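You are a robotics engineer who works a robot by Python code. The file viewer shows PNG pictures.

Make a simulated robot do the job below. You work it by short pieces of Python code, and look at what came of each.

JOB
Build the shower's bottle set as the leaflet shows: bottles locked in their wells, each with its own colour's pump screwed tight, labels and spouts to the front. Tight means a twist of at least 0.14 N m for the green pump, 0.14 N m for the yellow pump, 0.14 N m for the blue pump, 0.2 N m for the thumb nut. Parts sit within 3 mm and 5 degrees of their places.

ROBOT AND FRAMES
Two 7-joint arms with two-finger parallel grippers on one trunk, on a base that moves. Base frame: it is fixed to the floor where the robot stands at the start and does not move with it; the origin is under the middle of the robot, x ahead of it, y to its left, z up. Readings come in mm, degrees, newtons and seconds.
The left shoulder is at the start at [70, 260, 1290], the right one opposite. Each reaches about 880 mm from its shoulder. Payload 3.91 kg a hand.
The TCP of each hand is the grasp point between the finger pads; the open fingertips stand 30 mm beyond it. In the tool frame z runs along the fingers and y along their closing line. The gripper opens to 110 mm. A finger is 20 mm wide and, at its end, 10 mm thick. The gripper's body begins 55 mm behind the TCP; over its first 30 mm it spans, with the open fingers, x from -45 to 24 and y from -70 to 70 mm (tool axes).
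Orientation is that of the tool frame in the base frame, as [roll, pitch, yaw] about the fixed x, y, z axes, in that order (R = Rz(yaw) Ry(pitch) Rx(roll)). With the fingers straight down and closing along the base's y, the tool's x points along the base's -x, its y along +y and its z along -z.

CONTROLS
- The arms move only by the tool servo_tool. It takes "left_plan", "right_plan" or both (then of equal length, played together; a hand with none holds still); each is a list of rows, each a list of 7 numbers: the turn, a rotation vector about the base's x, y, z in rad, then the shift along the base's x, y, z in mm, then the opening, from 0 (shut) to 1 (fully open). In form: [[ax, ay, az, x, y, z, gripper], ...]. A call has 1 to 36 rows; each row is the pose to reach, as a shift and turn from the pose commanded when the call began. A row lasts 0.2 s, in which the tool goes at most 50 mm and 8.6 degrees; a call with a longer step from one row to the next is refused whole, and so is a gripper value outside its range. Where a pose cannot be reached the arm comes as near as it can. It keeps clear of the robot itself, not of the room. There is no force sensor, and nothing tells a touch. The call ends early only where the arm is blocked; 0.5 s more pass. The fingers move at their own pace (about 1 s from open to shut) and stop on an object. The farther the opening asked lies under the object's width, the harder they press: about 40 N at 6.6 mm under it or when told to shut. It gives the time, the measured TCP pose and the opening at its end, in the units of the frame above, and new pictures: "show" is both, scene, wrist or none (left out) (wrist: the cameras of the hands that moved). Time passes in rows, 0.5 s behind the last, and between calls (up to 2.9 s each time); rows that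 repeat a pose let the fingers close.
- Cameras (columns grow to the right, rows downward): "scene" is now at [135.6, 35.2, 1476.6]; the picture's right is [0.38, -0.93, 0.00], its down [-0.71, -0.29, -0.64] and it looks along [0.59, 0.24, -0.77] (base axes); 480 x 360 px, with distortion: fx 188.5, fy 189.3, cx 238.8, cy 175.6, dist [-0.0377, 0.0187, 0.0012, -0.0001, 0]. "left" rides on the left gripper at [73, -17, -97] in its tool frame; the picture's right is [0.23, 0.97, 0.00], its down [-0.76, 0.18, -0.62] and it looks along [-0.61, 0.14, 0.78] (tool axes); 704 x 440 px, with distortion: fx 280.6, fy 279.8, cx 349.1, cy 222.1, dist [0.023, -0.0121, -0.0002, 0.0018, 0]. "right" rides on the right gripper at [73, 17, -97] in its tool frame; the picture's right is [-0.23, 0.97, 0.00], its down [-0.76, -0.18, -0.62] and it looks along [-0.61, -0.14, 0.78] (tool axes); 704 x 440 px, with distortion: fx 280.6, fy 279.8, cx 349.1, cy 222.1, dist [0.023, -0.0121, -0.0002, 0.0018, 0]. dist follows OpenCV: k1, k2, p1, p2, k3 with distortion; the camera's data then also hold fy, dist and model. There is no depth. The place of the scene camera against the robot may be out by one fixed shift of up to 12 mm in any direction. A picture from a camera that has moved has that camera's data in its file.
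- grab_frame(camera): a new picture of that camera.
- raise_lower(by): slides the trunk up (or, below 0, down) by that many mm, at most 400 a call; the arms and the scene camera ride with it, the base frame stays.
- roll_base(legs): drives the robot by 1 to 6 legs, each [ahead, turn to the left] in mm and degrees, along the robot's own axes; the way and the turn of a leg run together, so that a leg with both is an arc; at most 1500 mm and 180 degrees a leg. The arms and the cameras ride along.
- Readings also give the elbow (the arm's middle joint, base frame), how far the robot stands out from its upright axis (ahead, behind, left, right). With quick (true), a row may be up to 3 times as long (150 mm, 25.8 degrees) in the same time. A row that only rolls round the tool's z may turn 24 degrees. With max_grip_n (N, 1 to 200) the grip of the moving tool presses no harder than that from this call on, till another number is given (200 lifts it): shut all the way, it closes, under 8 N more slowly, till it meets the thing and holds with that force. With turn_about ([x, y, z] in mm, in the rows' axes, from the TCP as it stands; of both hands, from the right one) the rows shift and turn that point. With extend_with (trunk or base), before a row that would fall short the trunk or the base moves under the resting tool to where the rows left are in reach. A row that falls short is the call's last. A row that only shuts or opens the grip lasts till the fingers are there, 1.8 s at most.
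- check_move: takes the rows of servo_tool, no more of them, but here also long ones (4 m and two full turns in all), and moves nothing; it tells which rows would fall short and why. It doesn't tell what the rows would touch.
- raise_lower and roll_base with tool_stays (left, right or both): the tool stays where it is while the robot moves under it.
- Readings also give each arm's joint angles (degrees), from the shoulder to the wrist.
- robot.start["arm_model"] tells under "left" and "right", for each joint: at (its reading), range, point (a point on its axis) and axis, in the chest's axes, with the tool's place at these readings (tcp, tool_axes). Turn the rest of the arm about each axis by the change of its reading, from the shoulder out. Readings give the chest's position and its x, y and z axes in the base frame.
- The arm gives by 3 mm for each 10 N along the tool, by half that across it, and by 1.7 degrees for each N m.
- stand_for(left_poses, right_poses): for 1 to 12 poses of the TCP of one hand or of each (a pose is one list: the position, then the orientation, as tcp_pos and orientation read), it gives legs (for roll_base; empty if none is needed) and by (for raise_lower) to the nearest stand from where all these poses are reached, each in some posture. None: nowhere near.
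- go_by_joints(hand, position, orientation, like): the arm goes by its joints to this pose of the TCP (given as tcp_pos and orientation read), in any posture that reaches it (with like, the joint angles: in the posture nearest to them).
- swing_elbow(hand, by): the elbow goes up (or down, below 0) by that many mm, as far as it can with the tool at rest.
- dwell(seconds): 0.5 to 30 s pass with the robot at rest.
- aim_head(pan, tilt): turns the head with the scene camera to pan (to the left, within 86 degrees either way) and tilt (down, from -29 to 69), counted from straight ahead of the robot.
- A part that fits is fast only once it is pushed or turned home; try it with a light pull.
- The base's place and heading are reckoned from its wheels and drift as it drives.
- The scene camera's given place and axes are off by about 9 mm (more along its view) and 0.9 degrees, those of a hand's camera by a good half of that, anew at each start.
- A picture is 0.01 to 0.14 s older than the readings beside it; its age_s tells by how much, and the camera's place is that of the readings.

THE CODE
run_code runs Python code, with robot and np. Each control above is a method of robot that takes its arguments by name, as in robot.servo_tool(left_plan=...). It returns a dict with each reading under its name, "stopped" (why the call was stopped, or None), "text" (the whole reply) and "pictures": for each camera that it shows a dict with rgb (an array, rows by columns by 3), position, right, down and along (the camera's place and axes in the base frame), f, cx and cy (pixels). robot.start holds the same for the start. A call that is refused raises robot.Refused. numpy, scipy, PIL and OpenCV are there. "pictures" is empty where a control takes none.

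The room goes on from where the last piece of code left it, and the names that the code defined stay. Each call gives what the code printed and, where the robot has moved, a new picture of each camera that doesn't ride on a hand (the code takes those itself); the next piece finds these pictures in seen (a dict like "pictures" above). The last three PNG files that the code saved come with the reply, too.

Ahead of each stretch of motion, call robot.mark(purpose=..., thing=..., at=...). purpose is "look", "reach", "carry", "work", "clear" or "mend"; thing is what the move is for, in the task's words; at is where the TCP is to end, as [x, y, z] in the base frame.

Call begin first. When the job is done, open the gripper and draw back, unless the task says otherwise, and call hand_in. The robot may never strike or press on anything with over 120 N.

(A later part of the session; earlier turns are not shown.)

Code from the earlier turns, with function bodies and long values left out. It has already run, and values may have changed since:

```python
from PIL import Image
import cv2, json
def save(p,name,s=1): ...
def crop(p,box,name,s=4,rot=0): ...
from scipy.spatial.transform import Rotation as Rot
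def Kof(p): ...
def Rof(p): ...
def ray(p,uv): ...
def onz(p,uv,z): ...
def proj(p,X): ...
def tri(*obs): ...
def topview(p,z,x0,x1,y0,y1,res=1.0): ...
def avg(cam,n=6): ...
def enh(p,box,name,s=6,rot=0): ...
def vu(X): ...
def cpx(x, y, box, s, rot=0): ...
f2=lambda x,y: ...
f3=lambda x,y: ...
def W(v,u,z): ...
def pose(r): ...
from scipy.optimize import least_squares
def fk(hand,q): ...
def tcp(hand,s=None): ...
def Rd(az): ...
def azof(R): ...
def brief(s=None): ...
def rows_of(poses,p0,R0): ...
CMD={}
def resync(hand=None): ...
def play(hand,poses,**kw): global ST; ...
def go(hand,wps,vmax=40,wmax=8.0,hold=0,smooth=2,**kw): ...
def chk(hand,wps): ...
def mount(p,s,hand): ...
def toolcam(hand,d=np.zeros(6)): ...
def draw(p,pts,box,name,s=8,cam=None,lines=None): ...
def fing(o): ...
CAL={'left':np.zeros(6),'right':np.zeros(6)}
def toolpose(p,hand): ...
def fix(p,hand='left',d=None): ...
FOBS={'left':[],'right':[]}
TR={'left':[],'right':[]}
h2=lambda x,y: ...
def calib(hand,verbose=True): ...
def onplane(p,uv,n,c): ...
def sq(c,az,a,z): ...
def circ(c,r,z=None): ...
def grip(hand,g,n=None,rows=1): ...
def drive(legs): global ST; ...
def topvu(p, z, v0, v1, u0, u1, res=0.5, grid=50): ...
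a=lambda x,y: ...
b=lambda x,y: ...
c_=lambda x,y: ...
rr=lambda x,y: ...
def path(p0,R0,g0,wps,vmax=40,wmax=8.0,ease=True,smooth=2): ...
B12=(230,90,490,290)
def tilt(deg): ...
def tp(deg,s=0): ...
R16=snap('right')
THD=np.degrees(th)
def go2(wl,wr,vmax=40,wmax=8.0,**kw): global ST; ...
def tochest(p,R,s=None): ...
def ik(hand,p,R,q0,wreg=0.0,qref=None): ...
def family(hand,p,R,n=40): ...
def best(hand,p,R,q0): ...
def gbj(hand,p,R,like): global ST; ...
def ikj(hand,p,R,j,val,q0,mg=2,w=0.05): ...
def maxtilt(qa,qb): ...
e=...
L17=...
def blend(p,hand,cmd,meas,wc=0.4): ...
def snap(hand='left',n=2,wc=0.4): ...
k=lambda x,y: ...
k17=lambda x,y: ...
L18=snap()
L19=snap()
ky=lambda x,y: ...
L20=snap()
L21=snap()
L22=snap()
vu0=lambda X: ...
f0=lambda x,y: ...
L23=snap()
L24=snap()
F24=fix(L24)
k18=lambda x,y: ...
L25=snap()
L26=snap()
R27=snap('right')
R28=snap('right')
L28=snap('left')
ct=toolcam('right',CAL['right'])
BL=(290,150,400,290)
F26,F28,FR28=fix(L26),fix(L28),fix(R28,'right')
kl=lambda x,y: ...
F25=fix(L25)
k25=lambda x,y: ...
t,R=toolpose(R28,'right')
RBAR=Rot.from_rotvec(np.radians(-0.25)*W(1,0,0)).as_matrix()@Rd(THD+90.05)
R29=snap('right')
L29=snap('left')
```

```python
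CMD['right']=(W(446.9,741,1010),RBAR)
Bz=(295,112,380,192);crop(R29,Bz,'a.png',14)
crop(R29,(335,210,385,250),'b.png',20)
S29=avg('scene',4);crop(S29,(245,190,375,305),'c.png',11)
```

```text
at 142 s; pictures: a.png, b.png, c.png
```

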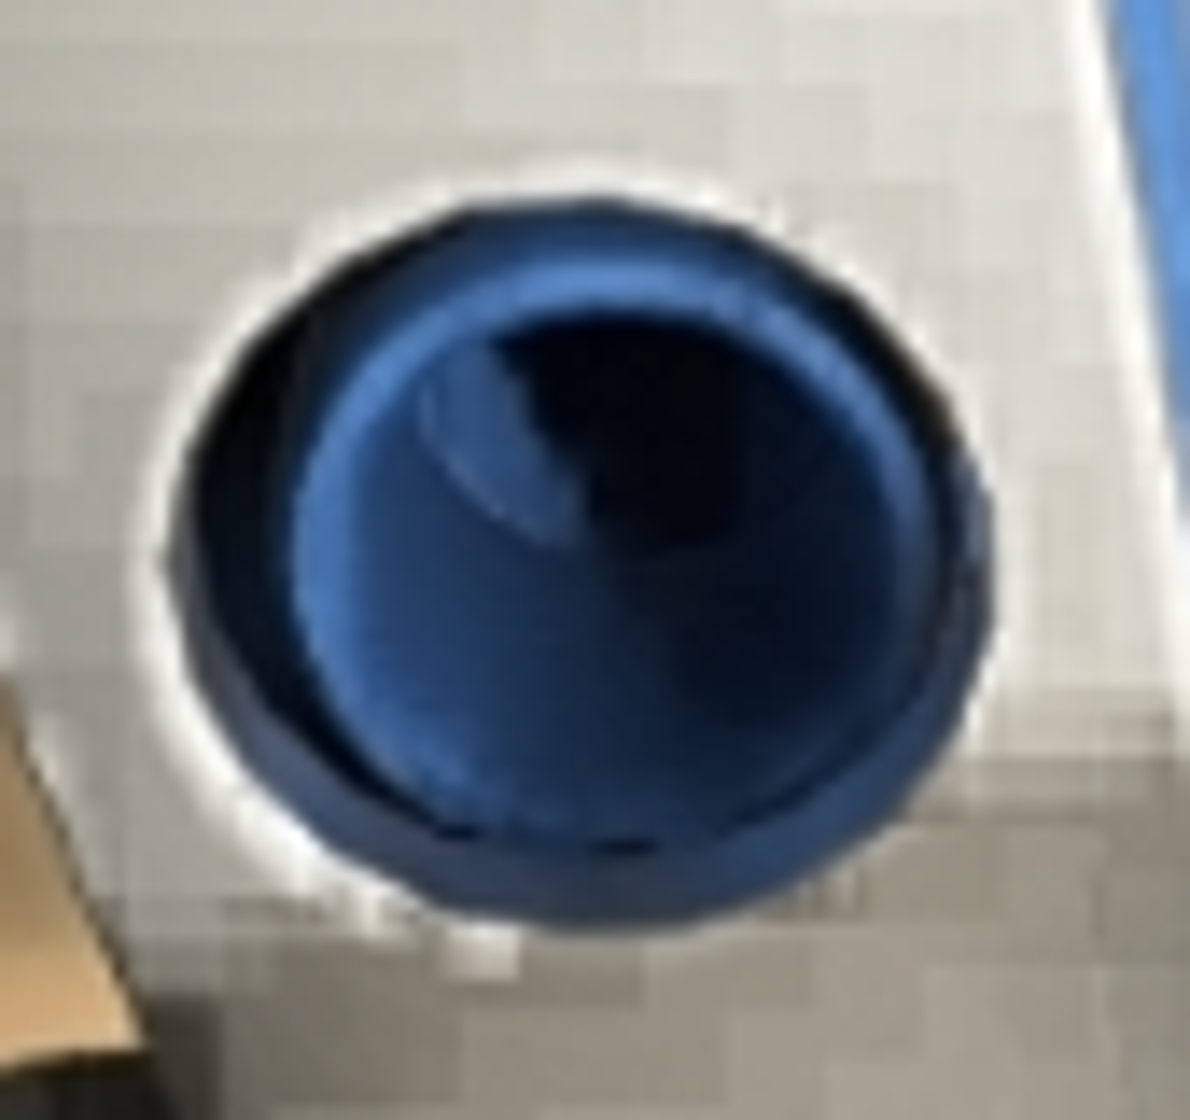

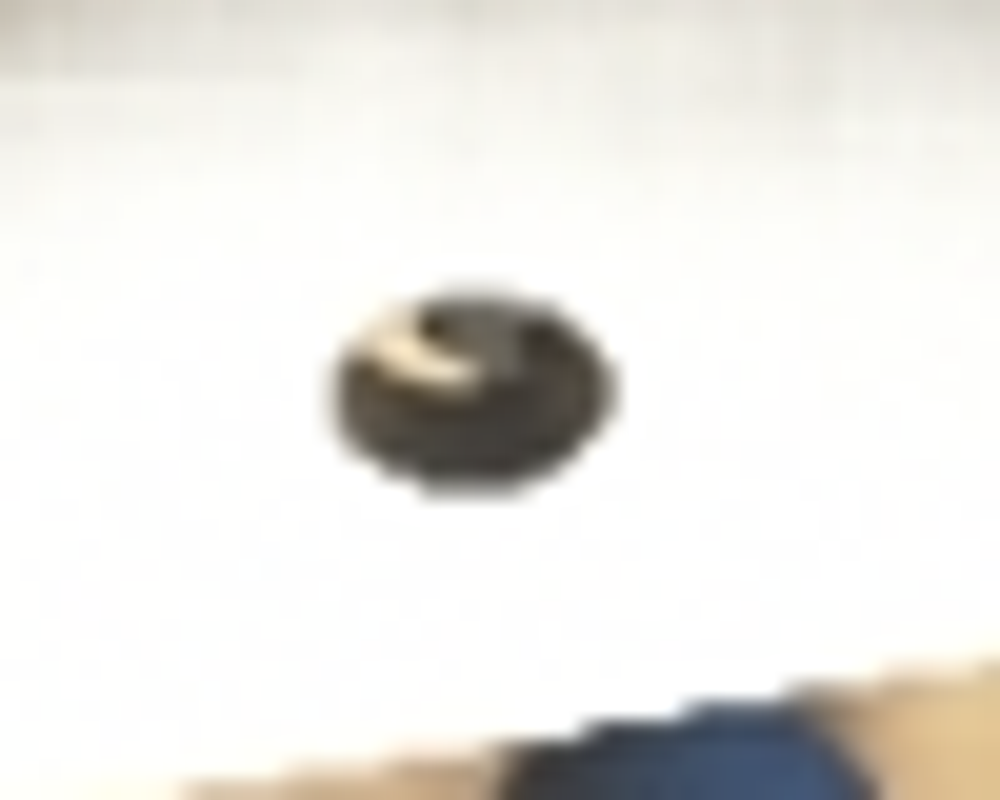

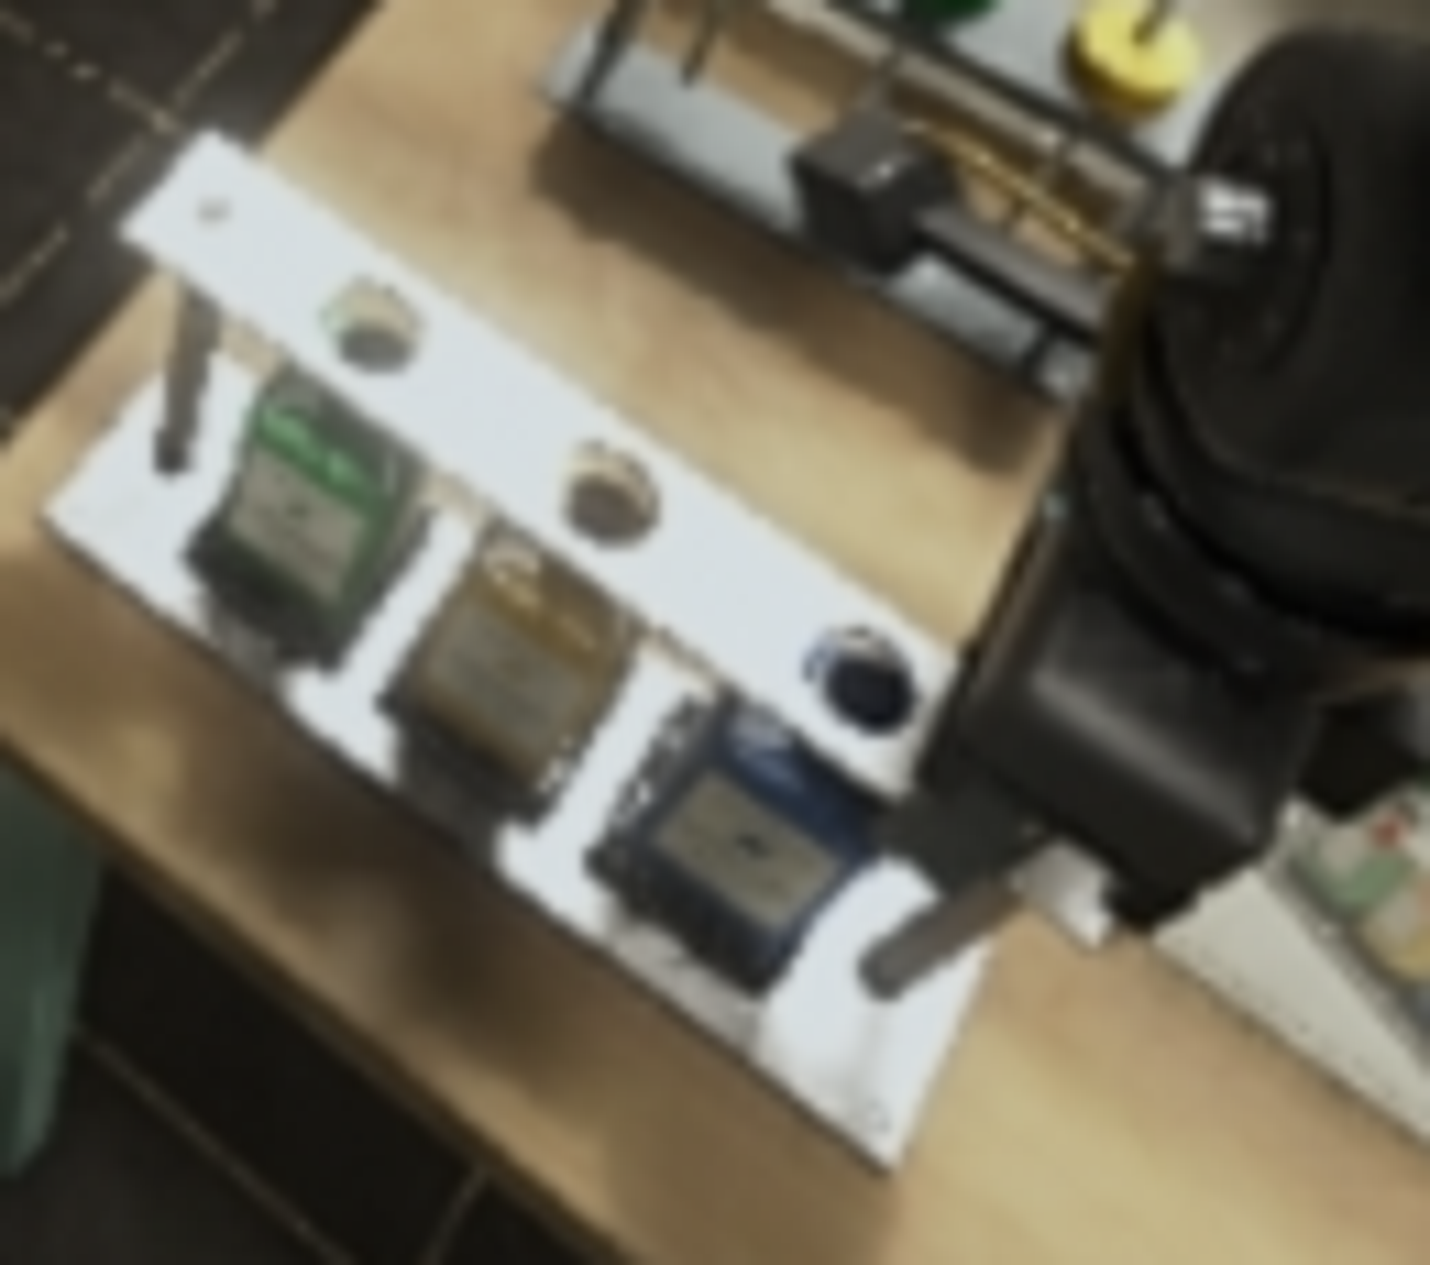

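```python
def multi(items,name,s=10,hw=22,cols=5):
    tiles=[]
    for p,uv in items:
        x,y=int(round(uv[0])),int(round(uv[1]));box=(x-hw,y-hw,x+hw,y+hw)
        im=np.array(Image.fromarray(p['rgb']).crop(box).resize((2*hw*s,2*hw*s),Image.BICUBIC))
        cv2.drawMarker(im,(int(round((uv[0]-box[0]+.5)*s)),int(round((uv[1]-box[1]+.5)*s))),(255,0,255),cv2.MARKER_CROSS,14,1)
        cv2.putText(im,str(len(tiles)),(4,18),0,.6,(255,0,0),2);tiles.append(im)
    while len(tiles)%cols: tiles.append(tiles[0]*0)
    Image.fromarray(np.vstack([np.hstack(tiles[i:i+cols]) for i in range(0,len(tiles),cols)])).save(name)
views=dict(L17=L17,L18=L18,L19=L19,L20=L20,L21=L21,L22=L22,L23=L23,L24=L24,L25=L25,L26=L26)
pts=dict(scrBL=W(480.7,966,866),scrFL=W(416.2,966,866),scrFR=W(416.2,705.5,866),rack=W(659.5,927.7,864),studL=W(448.5,953.6,987),neckG=W(448.4,903.5,987.5))
use=dict(scrBL=['L17','L20','L23','L26'],scrFL=['L20','L26'],scrFR=['L24','L25','L26'],rack=['L17','L20','L22','L24','L26'],studL=['L20','L26'],neckG=['L20','L26'])
items=[];keys=[]
for n in use:
    for v in use[n]:
        uv=proj(fix(views[v]),pts[n])[0];items.append((views[v],uv));keys.append((n,v))
multi(items,'a.png',s=9,hw=14,cols=6);print(list(enumerate(keys)))
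```

```text
[(0, ('scrBL', 'L17')), (1, ('scrBL', 'L20')), (2, ('scrBL', 'L23')), (3, ('scrBL', 'L26')), (4, ('scrFL', 'L20')), (5, ('scrFL', 'L26')), (6, ('scrFR', 'L24')), (7, ('scrFR', 'L25')), (8, ('scrFR', 'L26')), (9, ('rack', 'L17')), (10, ('rack', 'L20')), (11, ('rack', 'L22')), (12, ('rack', 'L24')), (13, ('rack', 'L26')), (14, ('studL', 'L20')), (15, ('studL', 'L26')), (16, ('neckG', 'L20')), (17, ('neckG', 'L26'))]
at 142 s; pictures: a.png
```

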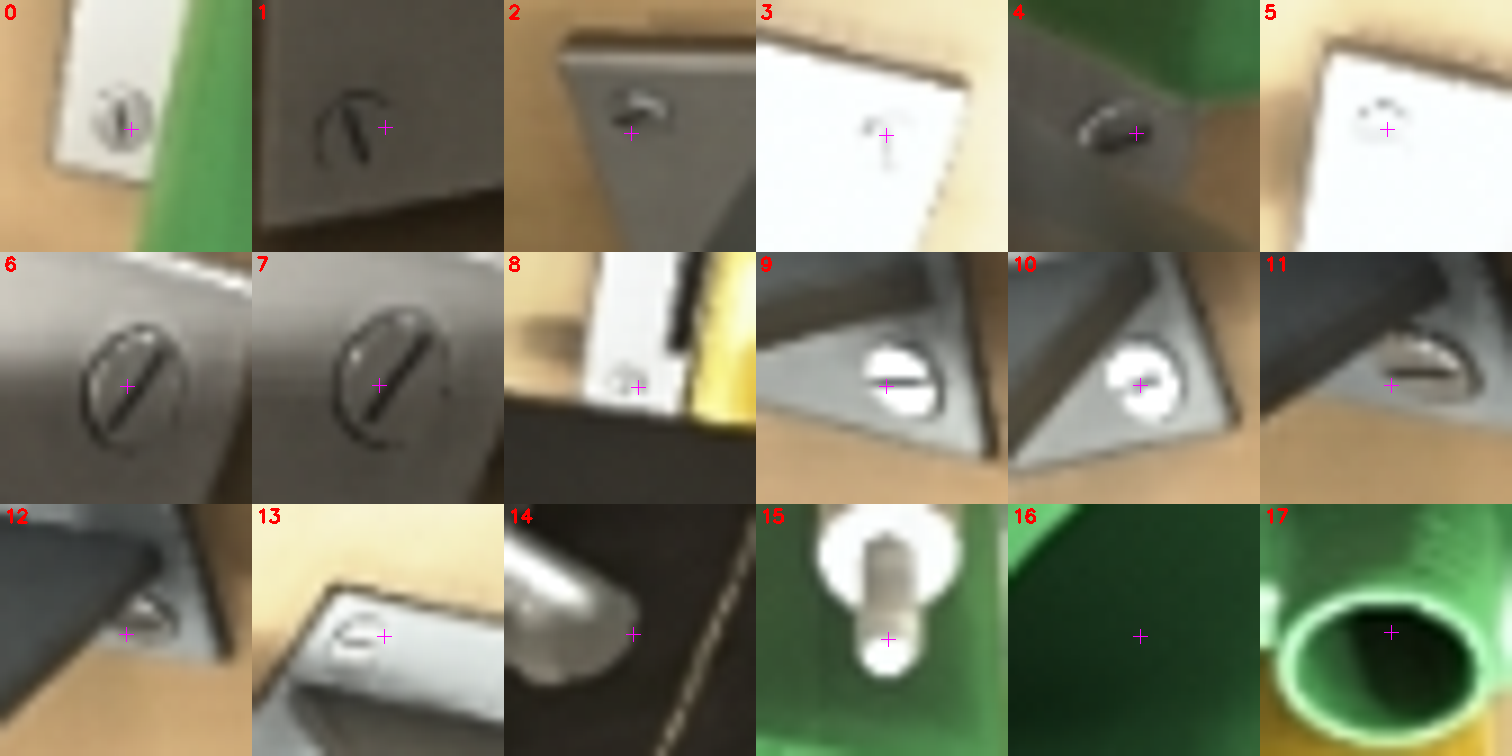

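```python
def untile(items,i,x,y,s=9,hw=14,cols=6):
    p,uv=items[i];T=2*hw*s;x-=(i%cols)*T;y-=(i//cols)*T
    return (p,(int(round(uv[0]))-hw+x/s-.5,int(round(uv[1]))-hw+y/s-.5))
t_=lambda i,x,y:untile(items,i,x,y)
TR['left']=TR['left'][:9]+[
 [t_(0,121,119),t_(1,355,137),t_(2,639,113),t_(3,886,140)],[t_(0,52,163),t_(1,266,232),t_(2,560,62),t_(3,968,92)],
 [t_(4,1120,137),t_(5,1384,124)],[t_(6,135,389),t_(7,396,377),t_(8,629,384)],
 [t_(9,899,383),t_(10,1144,383),t_(11,1420,372),t_(13,358,640)],[t_(9,985,457),t_(10,1232,425),t_(12,220,658),t_(13,335,592)],
 [t_(14,607,637),t_(15,887,656)],[(L20,h2(1295,85)),t_(17,1380,667)],
 [(L20,h2(1152,283)),(L26,kl(530,370))],[(L20,h2(146,308)),(L23,h2(162,22))],
 [(L24,k18(905,520)),(L25,k25(653,411))]]
def calib(hand,verbose=True):
    tr=TR[hand];X0=[tri(*[(fix(p,hand),uv) for p,uv in t])[0] for t in tr]
    vs=[];[vs.append(p) for t in tr for p,uv in t if not any(p is q for q in vs)]
    n=len(tr)
    def res(x):
        d=x[:6];dv=x[8+3*n:].reshape(-1,6)
        out=[d[:3]/4,d[3:]/0.5,[(x[6]-10)/1,(x[7]-30)/0.5],(dv/[.6,.6,.6,.08,.08,.08]).ravel()];c=toolcam(hand,d)
        for sx,y,uv in FOBS[hand]: out.append((proj(c,[sx*x[6],y,x[7]])[0]-uv)/1.0)
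        cache={}
        for p,w in zip(vs,dv):
            q=fix(p,hand,d);Q=Rot.from_rotvec(np.radians(w[3:])).as_matrix()
            q.update(position=q['position']+w[:3],right=Q@q['right'],down=Q@q['down'],along=Q@q['along']);cache[id(p)]=q
        for i,t in enumerate(tr):
            for p,uv in t: out.append((proj(cache[id(p)],x[8+3*i:11+3*i])[0]-uv)/0.5)
        return np.concatenate(out)
    s=least_squares(res,np.concatenate([CAL[hand],[10,30],np.ravel(X0),np.zeros(6*len(vs))]),loss='soft_l1')
    CAL[hand]=s.x[:6];sd=np.sqrt(np.diag(np.linalg.inv(s.jac.T@s.jac)))
    if verbose:
        print('cal',s.x[:8],'sd',sd[:8],'rms',np.sqrt(np.mean(s.fun**2)))
        for i,X in enumerate(s.x[8:8+3*n].reshape(-1,3)): print(i,vu(X),sd[8+3*i:11+3*i])
calib('left')
```

```text
cal [-1.57 -3.49  2.51 -0.17 -0.14  0.11  9.6  29.96] sd [0.48 0.39 0.74 0.08 0.11 0.15 0.22 0.5 ] rms 0.545368867562406
0 [ 620.08 -529.53  984.32] [0.63 0.89 1.82]
1 [ 733.74 -424.    906.58] [1.09 0.8  3.65]
2 [ 573.84 -401.27  879.49] [0.82 0.59 2.41]
3 [ 582.37 -409.19  876.7 ] [0.78 0.58 2.49]
4 [ 470.86 -408.62  877.45] [2.87 0.71 4.26]
5 [ 464.46 -417.52  878.85] [1.88 0.69 2.84]
6 [ 461.67 -306.03  875.  ] [1.93 0.9  2.75]
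7 [ 565.78 -299.09  877.17] [1.06 1.05 2.49]
8 [ 573.78 -290.48  877.21] [1.17 1.22 2.69]
9 [482.1  965.53 863.46] [0.54 0.59 1.33]
10 [490.26 973.59 863.14] [0.54 0.6  1.31]
11 [415.22 965.82 862.74] [0.86 0.68 1.53]
12 [414.68 704.95 864.09] [0.7  0.62 1.82]
13 [658.54 926.29 862.43] [0.79 0.73 1.37]
14 [652.19 932.28 860.3 ] [0.75 0.74 1.41]
15 [449.28 952.11 986.76] [0.56 0.6  0.96]
16 [448.47 901.59 990.03] [0.64 0.55 1.02]
17 [449.34 952.71 969.44] [0.56 0.6  1.  ]
18 [ 673.42  888.78 1024.79] [0.6  0.73 1.02]
19 [447.03 718.64 983.93] [1.27 1.04 4.95]
at 142 s; pictures: none, as the robot has not moved
```

```python
robot.mark(purpose='mend',thing='lock bar',at=list(W(447.2,741.6,1027)))
def pit(a,az=90.05): return Rot.from_rotvec(np.radians(a)*W(1,0,0)).as_matrix()@Rd(THD+az)
go('right',[(W(446.9,741,1024),RBAR,0,7),(W(447.2,741.6,1027),pit(-4.7),0)],wmax=2)
R30=snap('right');L30=snap('left')
crop(R30,(280,105,400,265),'a.png',8);crop(L30,BL,'b.png',9)
```

```text
cmd [ 447.2  741.6 1027. ] meas-cmd [1.52 0.82 1.1 ] cam-cmd [ 0.41 -0.09  0.3 ] rot [-0.3  -0.01  0.37] [-0.12  0.09  0.3 ] open 39.2 j7 -65.1
cmd [ 440. 1010. 1085.] meas-cmd [-1.17  1.43  0.1 ] cam-cmd [-0.06  2.19  0.93] rot [-0.1   0.   -0.08] [-0.27  0.06  0.05] open 98.8 j7 97.4
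at 143 s; pictures: scene, a.png, b.png
```

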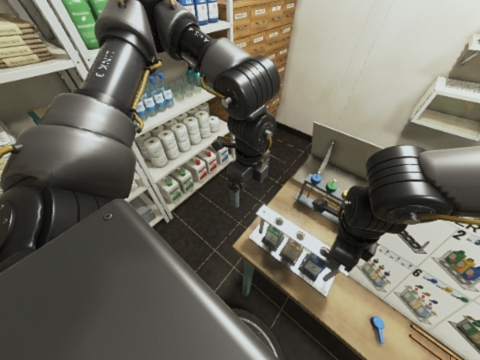

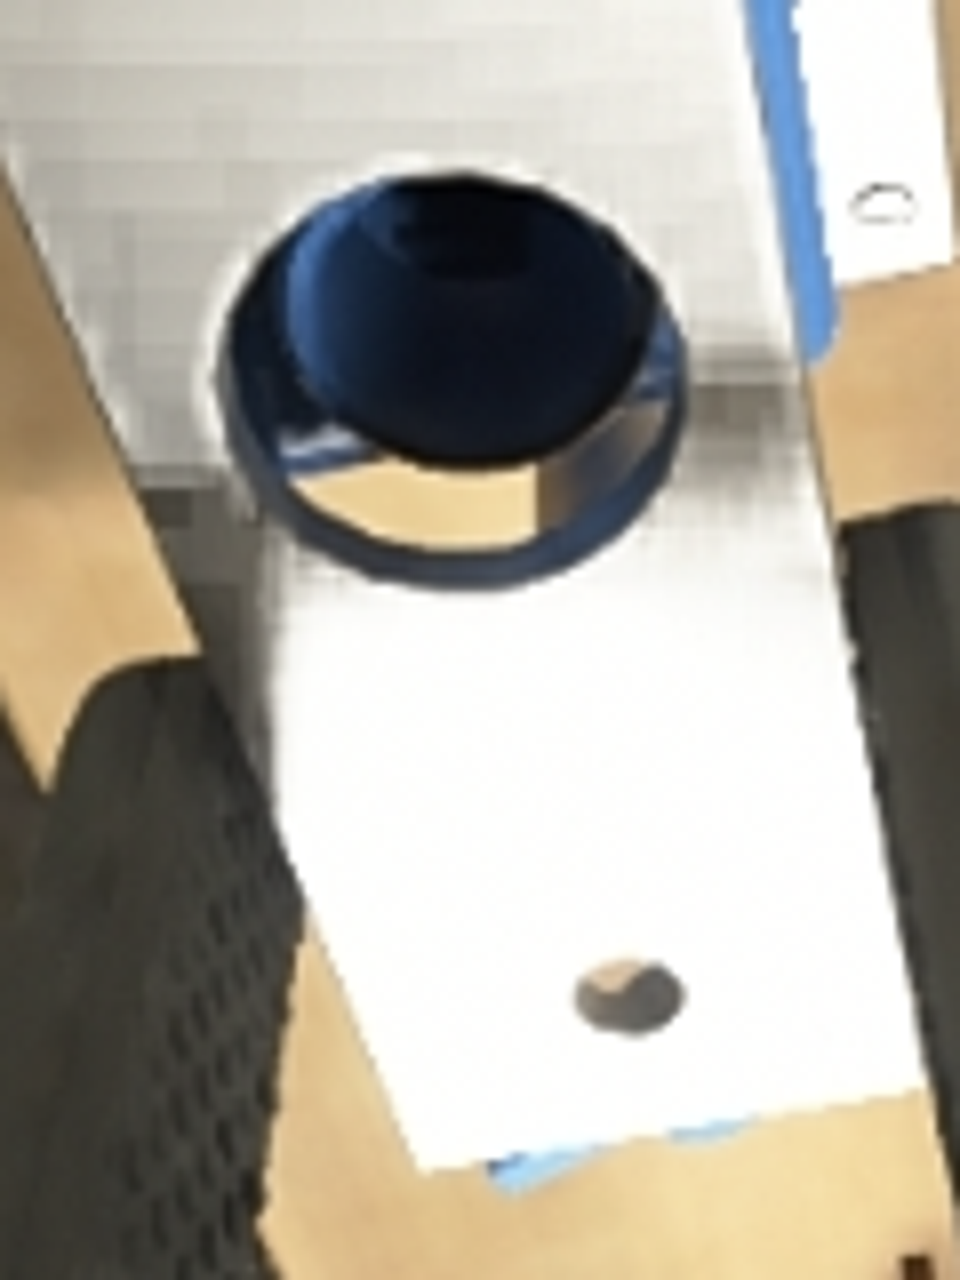

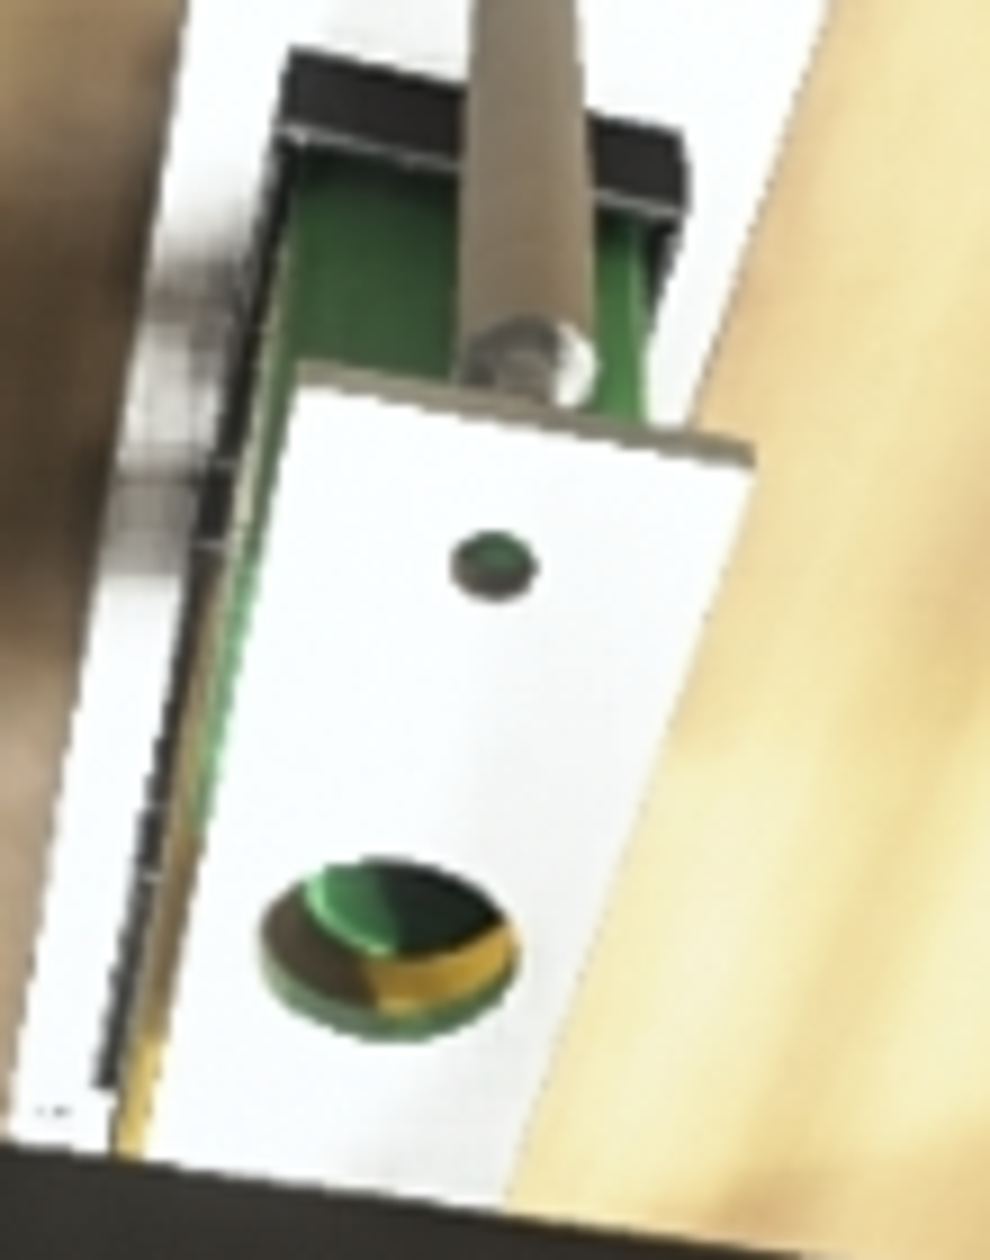

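```python
F26=fix(L26);FR30=fix(R30,'right');Bq=(280,105,400,265);kq=lambda x,y:cpx(x,y,Bq,8)
print('post',vu(onz(F26,kl(528,370),970.5)),'stud',vu(onz(F26,kl(525,474),988)),'neck',vu(onz(F26,kl(412,884),991)))
for z in (997,1000,1003,1006):
    print(z,[vu(onz(F26,kl(*q),z))[:2] for q in [(494,566),(390,948)]])
ct=toolcam('right',CAL['right']);t,R=toolpose(R30,'right')
hs_=onplane(ct,kq(630,997),[1,0,0],-22.7);h3_=onplane(ct,kq(455,378),[1,0,0],27.1);print(hs_,h3_)
A,B_=t+R@hs_,t+R@h3_;print(vu(A),vu(B_),vu(A+(B_-A)/np.linalg.norm(B_-A)*236))
for z in (988,990,992): print(z,[vu(onz(FR30,kq(*q),z))[:2] for q in [(283,290),(665,285),(470,471)]])
print('screw',vu(onz(FR30,kq(884,203),865)),'corner',vu(onz(FR30,kq(952,262),864)))
```

```text
post [448.75 953.06 970.5 ] stud [448.52 952.79 988.  ] neck [448.24 901.91 991.  ]
997 [array([446.66, 948.39]), array([446.9 , 898.21])]
1000 [array([446.21, 950.58]), array([446.43, 901.23])]
1003 [array([445.75, 952.78]), array([445.97, 904.25])]
1006 [array([445.29, 954.97]), array([445.51, 907.27])]
[-22.7    0.26  27.38] [27.1   0.57 23.49]
[ 448.15  716.88 1002.07] [ 448.2   766.83 1001.72] [ 448.38  952.88 1000.42]
988 [array([437.36, 767.64]), array([460.1 , 762.64]), array([445.35, 752.77])]
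990 [array([437.81, 768.58]), array([460.19, 763.67]), array([445.67, 753.95])]
992 [array([438.26, 769.53]), array([460.28, 764.69]), array([445.99, 755.12])]
screw [481.44 704.03 865.  ] corner [488.54 694.28 864.  ]
at 143 s; pictures: none, as the robot has not moved
```

```python
robot.mark(purpose='carry',thing='lock bar',at=list(W(447.7,741.1,998)))
go('right',[(W(447.7,741.1,1021),pit(-4.7,89.45),0,3)])
R31=snap('right');L31=snap('left')
crop(R31,Bq,'a.png',8);crop(L31,BL,'b.png',9)
```

```text
cmd [ 447.7  741.1 1021. ] meas-cmd [1.95 0.78 1.9 ] cam-cmd [ 1.47 -0.85  0.24] rot [0.1  0.14 0.06] [0.22 0.18 0.25] open 39.2 j7 -64.8
cmd [ 440. 1010. 1085.] meas-cmd [-1.05  1.52  0.  ] cam-cmd [-0.07  2.18  0.74] rot [-0.1   0.   -0.08] [-0.28  0.07  0.05] open 98.8 j7 97.4
at 144 s; pictures: scene, a.png, b.png
```

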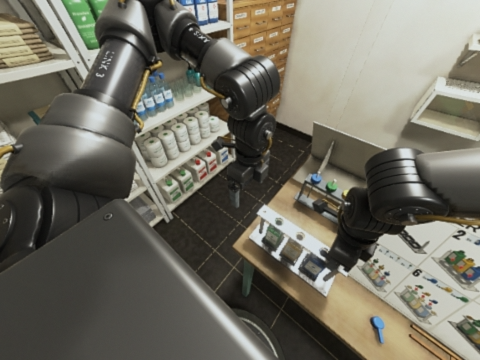

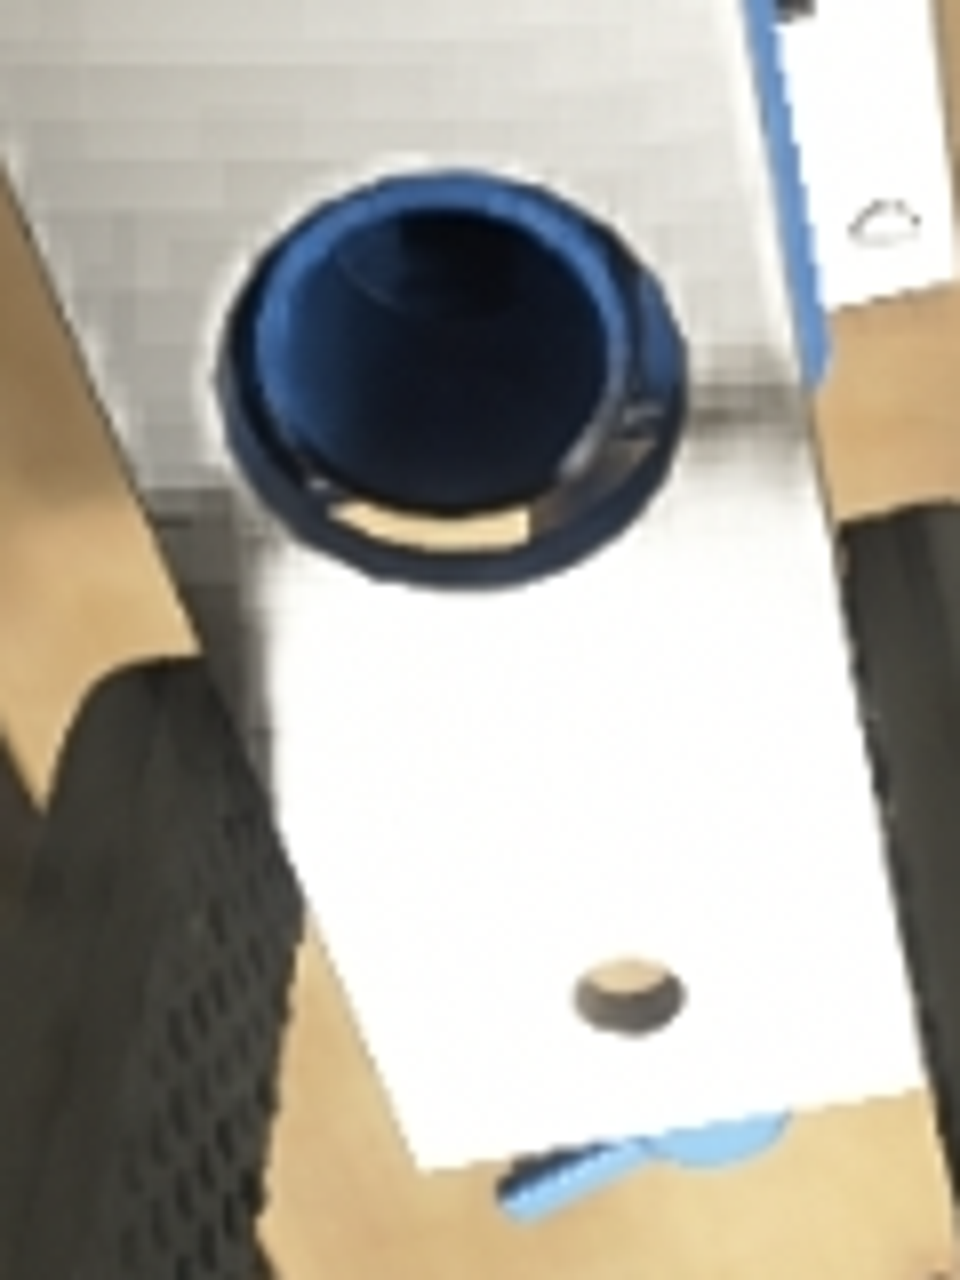

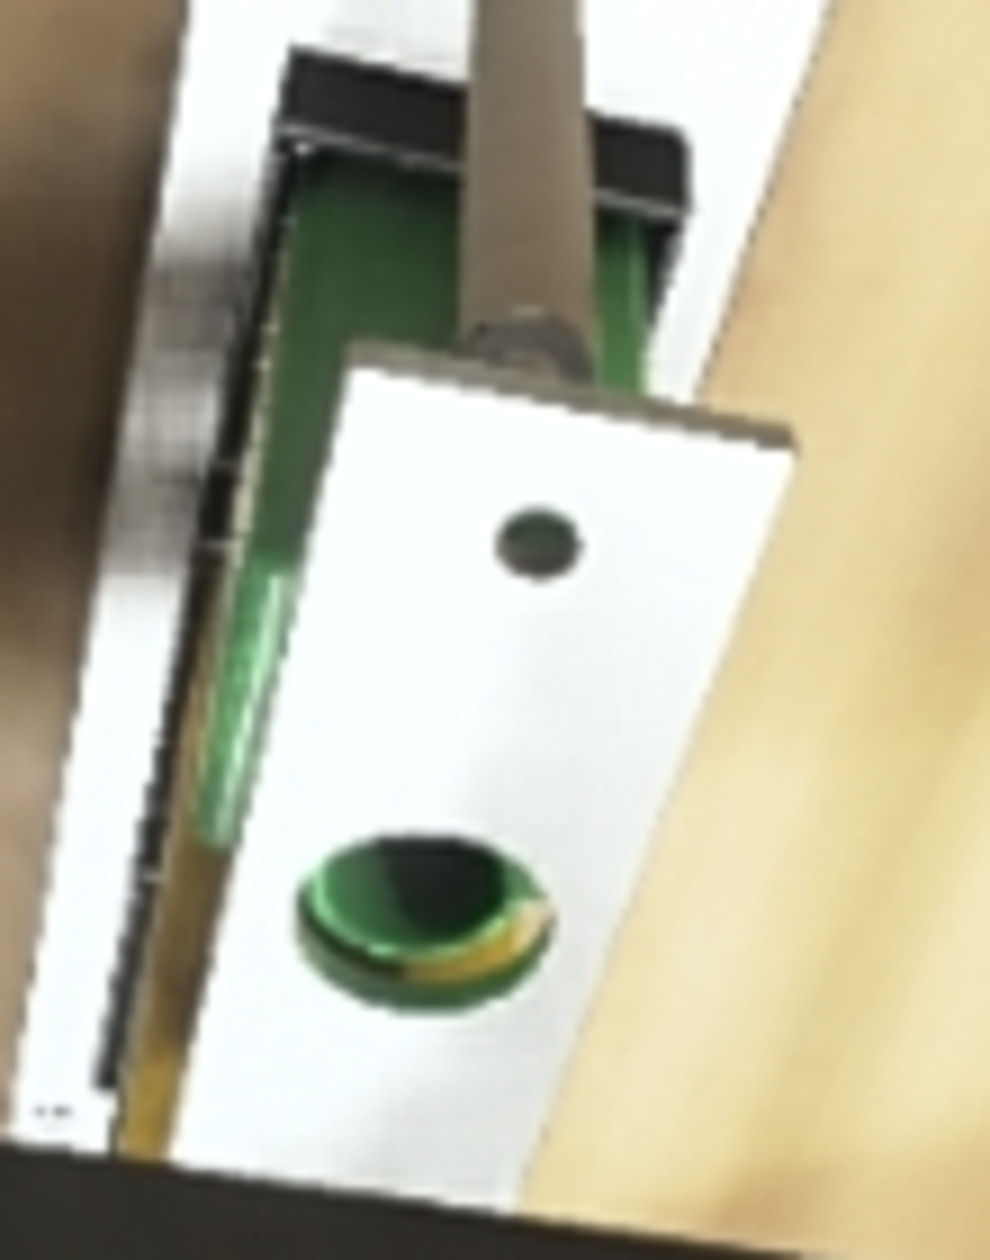

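```python
RP=pit(-4.7,89.45)
play('right',[(W(446.6,740.8,z),RP,0) for z in (1021,1020,1018.5,1017,1015.5,1014.5)])
R32=snap('right');L32=snap('left')
crop(R32,Bq,'a.png',7);crop(L32,BL,'b.png',8)
```

```text
cmd [ 446.6  740.8 1014.5] meas-cmd [0.18 0.79 1.7 ] cam-cmd [ 1.76 -0.07  0.79] rot [0.1  0.14 0.16] [0.19 0.21 0.15] open 39.2 j7 -64.7
cmd [ 440. 1010. 1085.] meas-cmd [-0.97  1.4  -0.1 ] cam-cmd [0.1  2.06 0.73] rot [-0.1   0.   -0.08] [-0.27  0.08  0.05] open 98.8 j7 97.4
at 146 s; pictures: scene, a.png, b.png
```

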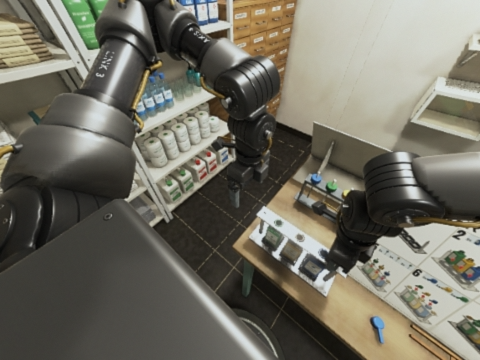

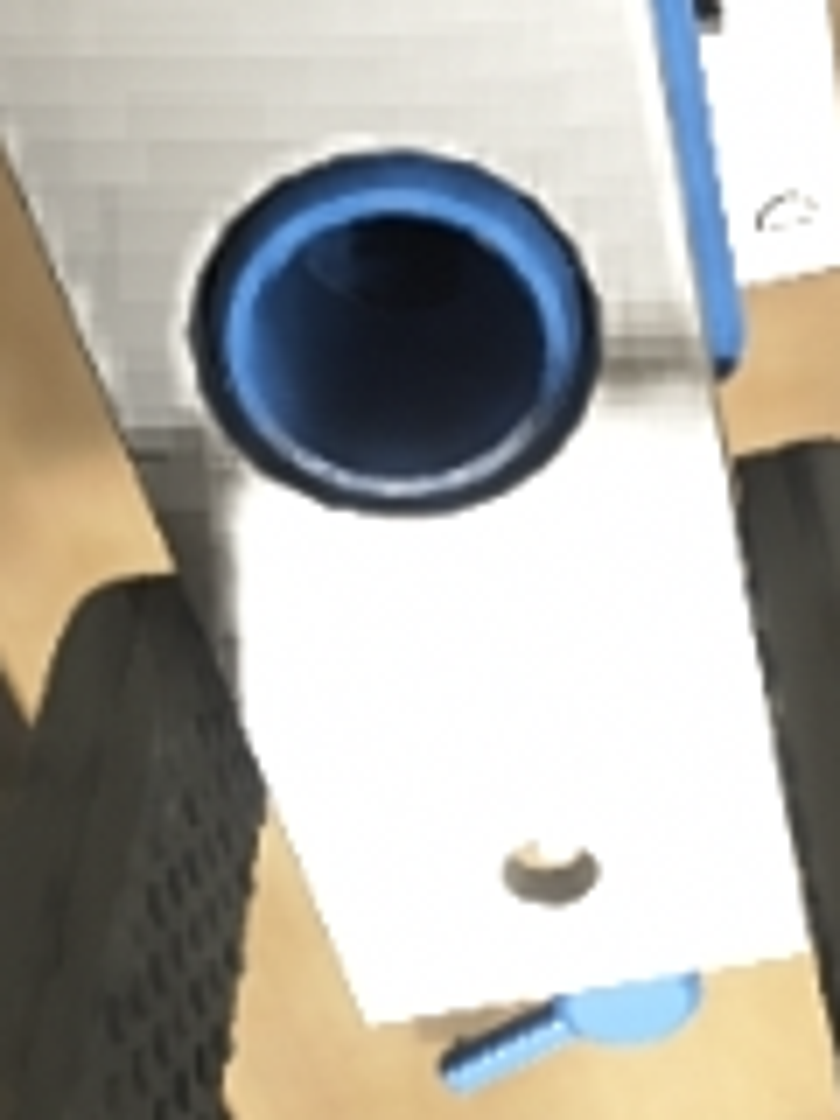

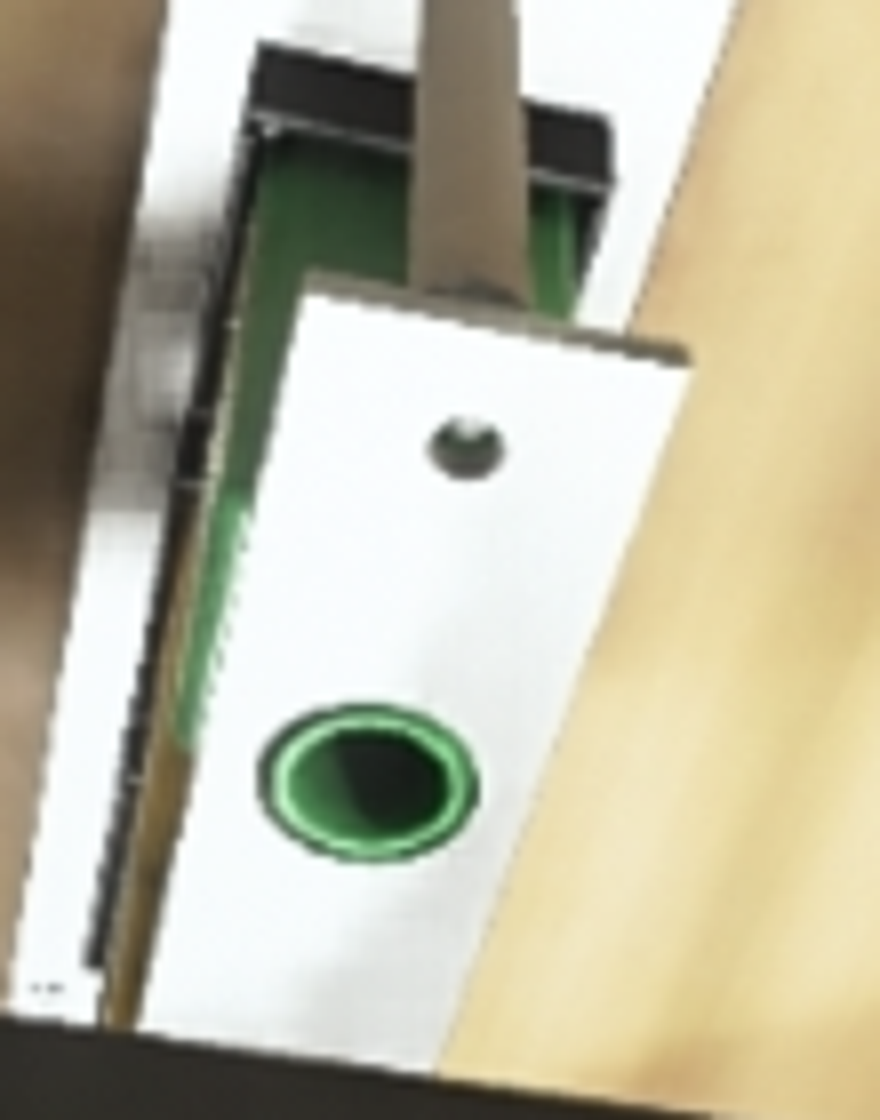

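```python
play('right',[(W(446.6,740.7,z),RP,0) for z in (1013,1011,1009)])
dz=tcp('right')[0][2]-1009;print(dz)
if dz<3:
    play('right',[(W(446.6,740.7,z),RP,0) for z in (1006,1003,1000,998,997)])
R33=snap('right');L33=snap('left')
crop(R33,Bq,'a.png',7);crop(L33,BL,'b.png',8)
```

```text
0.6000000000000227
cmd [446.6 740.7 997. ] meas-cmd [ 1.15 -0.06  4.2 ] cam-cmd [ 0.41 -1.    3.41] rot [0.1  0.04 0.07] [0.17 0.18 0.13] open 39.2 j7 -65.1
cmd [ 440. 1010. 1085.] meas-cmd [-1.44  0.97  0.2 ] cam-cmd [-0.49  1.78  0.92] rot [-0.1   0.   -0.08] [-0.26  0.03  0.04] open 98.8 j7 97.4
at 148 s; pictures: scene, a.png, b.png
```

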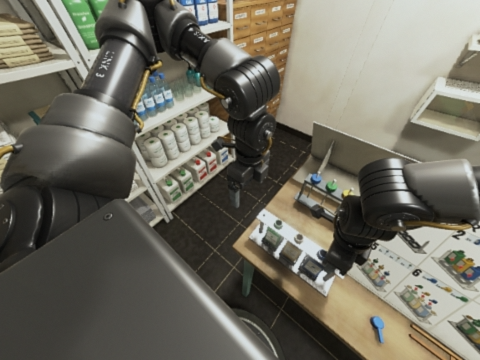

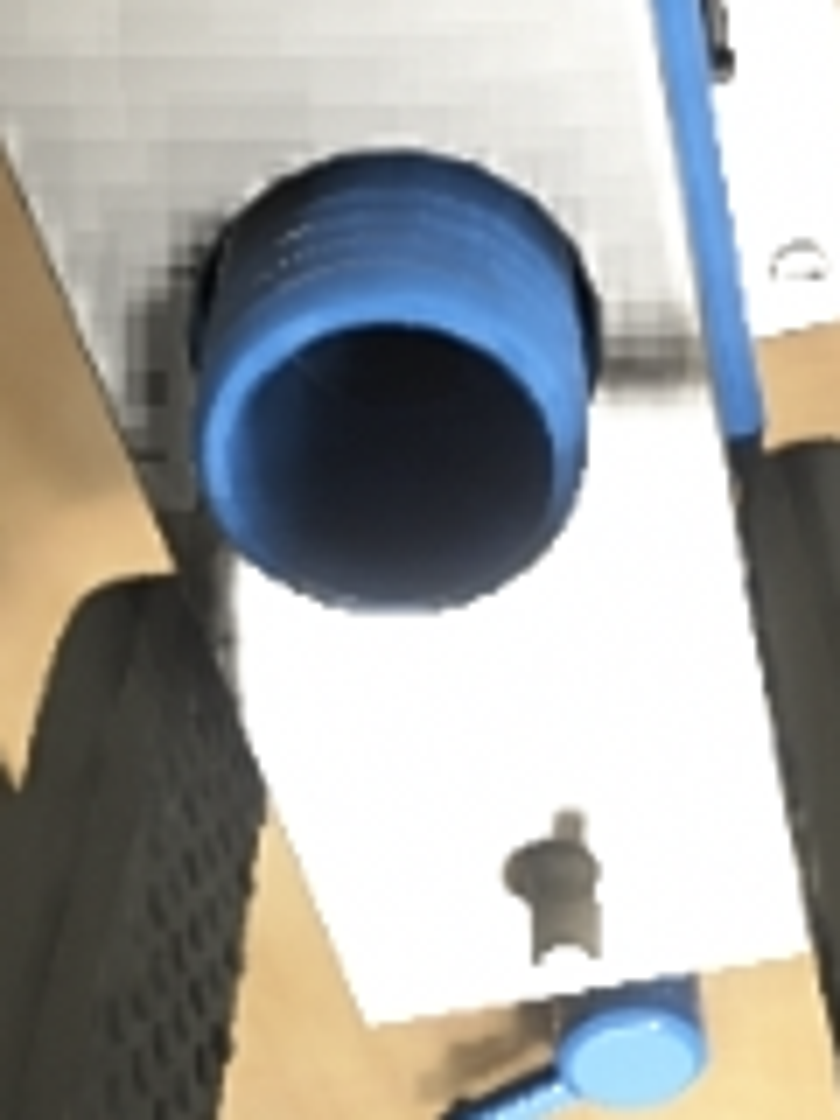

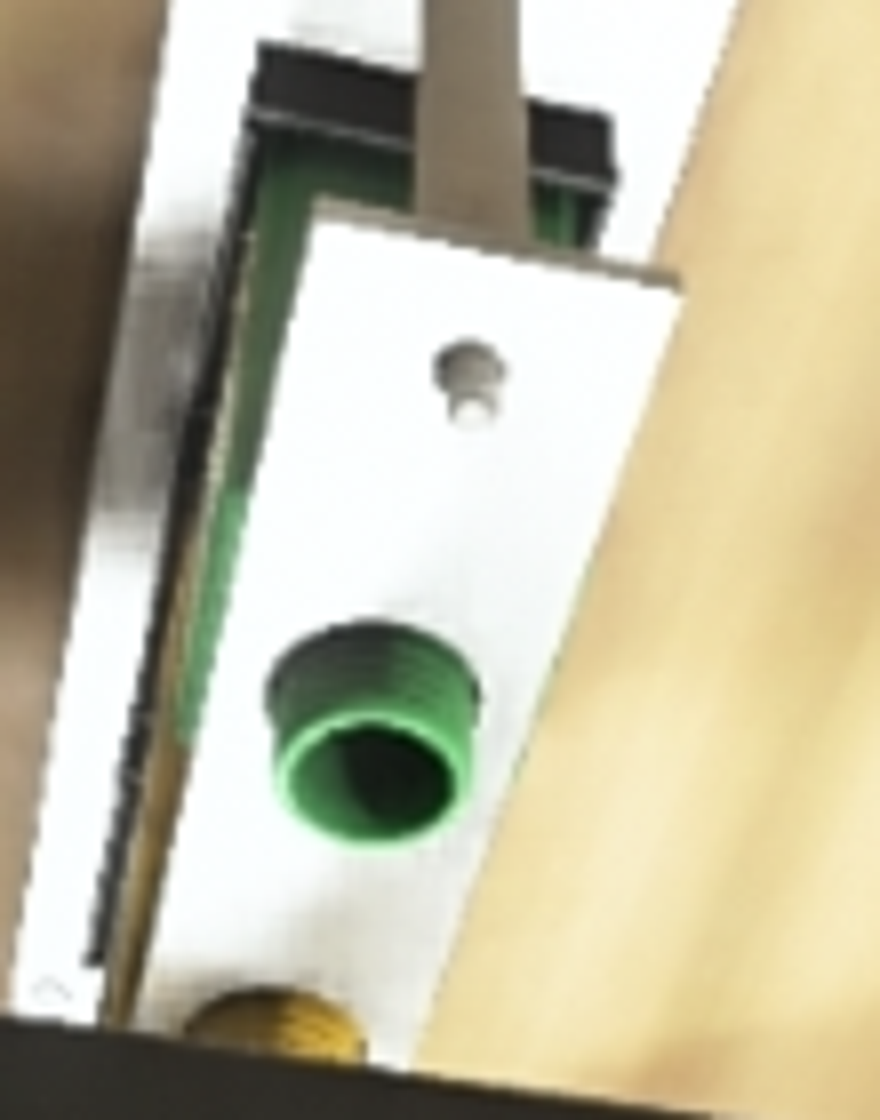

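```python
FR16=fix(R16,'right');F23=fix(L23);FR27=fix(R27,'right')
for n,obs in dict(nut1=[(FR16,h2(893,354)),(F23,h2(1242,513))],nut2=[(FR16,h2(917,467)),(F23,h2(1393,553)),(FR27,h2(711,286))],bhead=[(FR16,h2(838,235)),(F23,h2(1064,496))],yhead=[(FR16,h2(917,401)),(F23,h2(1326,520))]).items():
    X,er=tri(*obs);print(n,vu(X),er)
    if n=='nut1': N1=vu(X)
    if n=='nut2': N2=vu(X)
robot.mark(purpose='clear',thing='lock bar',at=list(W(446.6,740.7,1040)))
play('right',[(W(446.6,740.7,1000.5),RP,.48)])
RN=Rd(THD+90)
robot.mark(purpose='reach',thing='thumb nut',at=list(W(N1[0],N1[1],892)))
go('right',[(W(446.6,740.7,1040),RP,.48,25),(W(440,660,1045),RN,.38,40),(W(N1[0],N1[1]+20,965),RN,.38,40),(W(N1[0],N1[1],925),RN,.38,25)])
R34=snap('right');save(R34,'a.png',2)
L34=snap('left');crop(L34,BL,'b.png',8)
```

```text
nut1 [421.95 448.45 869.93] [0.0, 0.0]
nut2 [380.98 308.45 865.56] [1.6, 0.7, 1.1]
bhead [434.2  568.95 869.96] [0.7, 0.7]
yhead [417.44 389.83 870.53] [0.0, 0.0]
cmd [421.95 448.45 925.  ] meas-cmd [0.93 0.6  0.3 ] cam-cmd [ 0.65 -0.93  0.83] rot [-0.1   0.2   0.12] [-0.06  0.19  0.17] open 42.3 j7 -104.1
cmd [ 440. 1010. 1085.] meas-cmd [-1.22  1.04  0.1 ] cam-cmd [-0.22  1.73  0.92] rot [-0.1   0.   -0.08] [-0.26  0.05  0.05] open 98.8 j7 97.4
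at 152 s; pictures: scene, a.png, b.png
```

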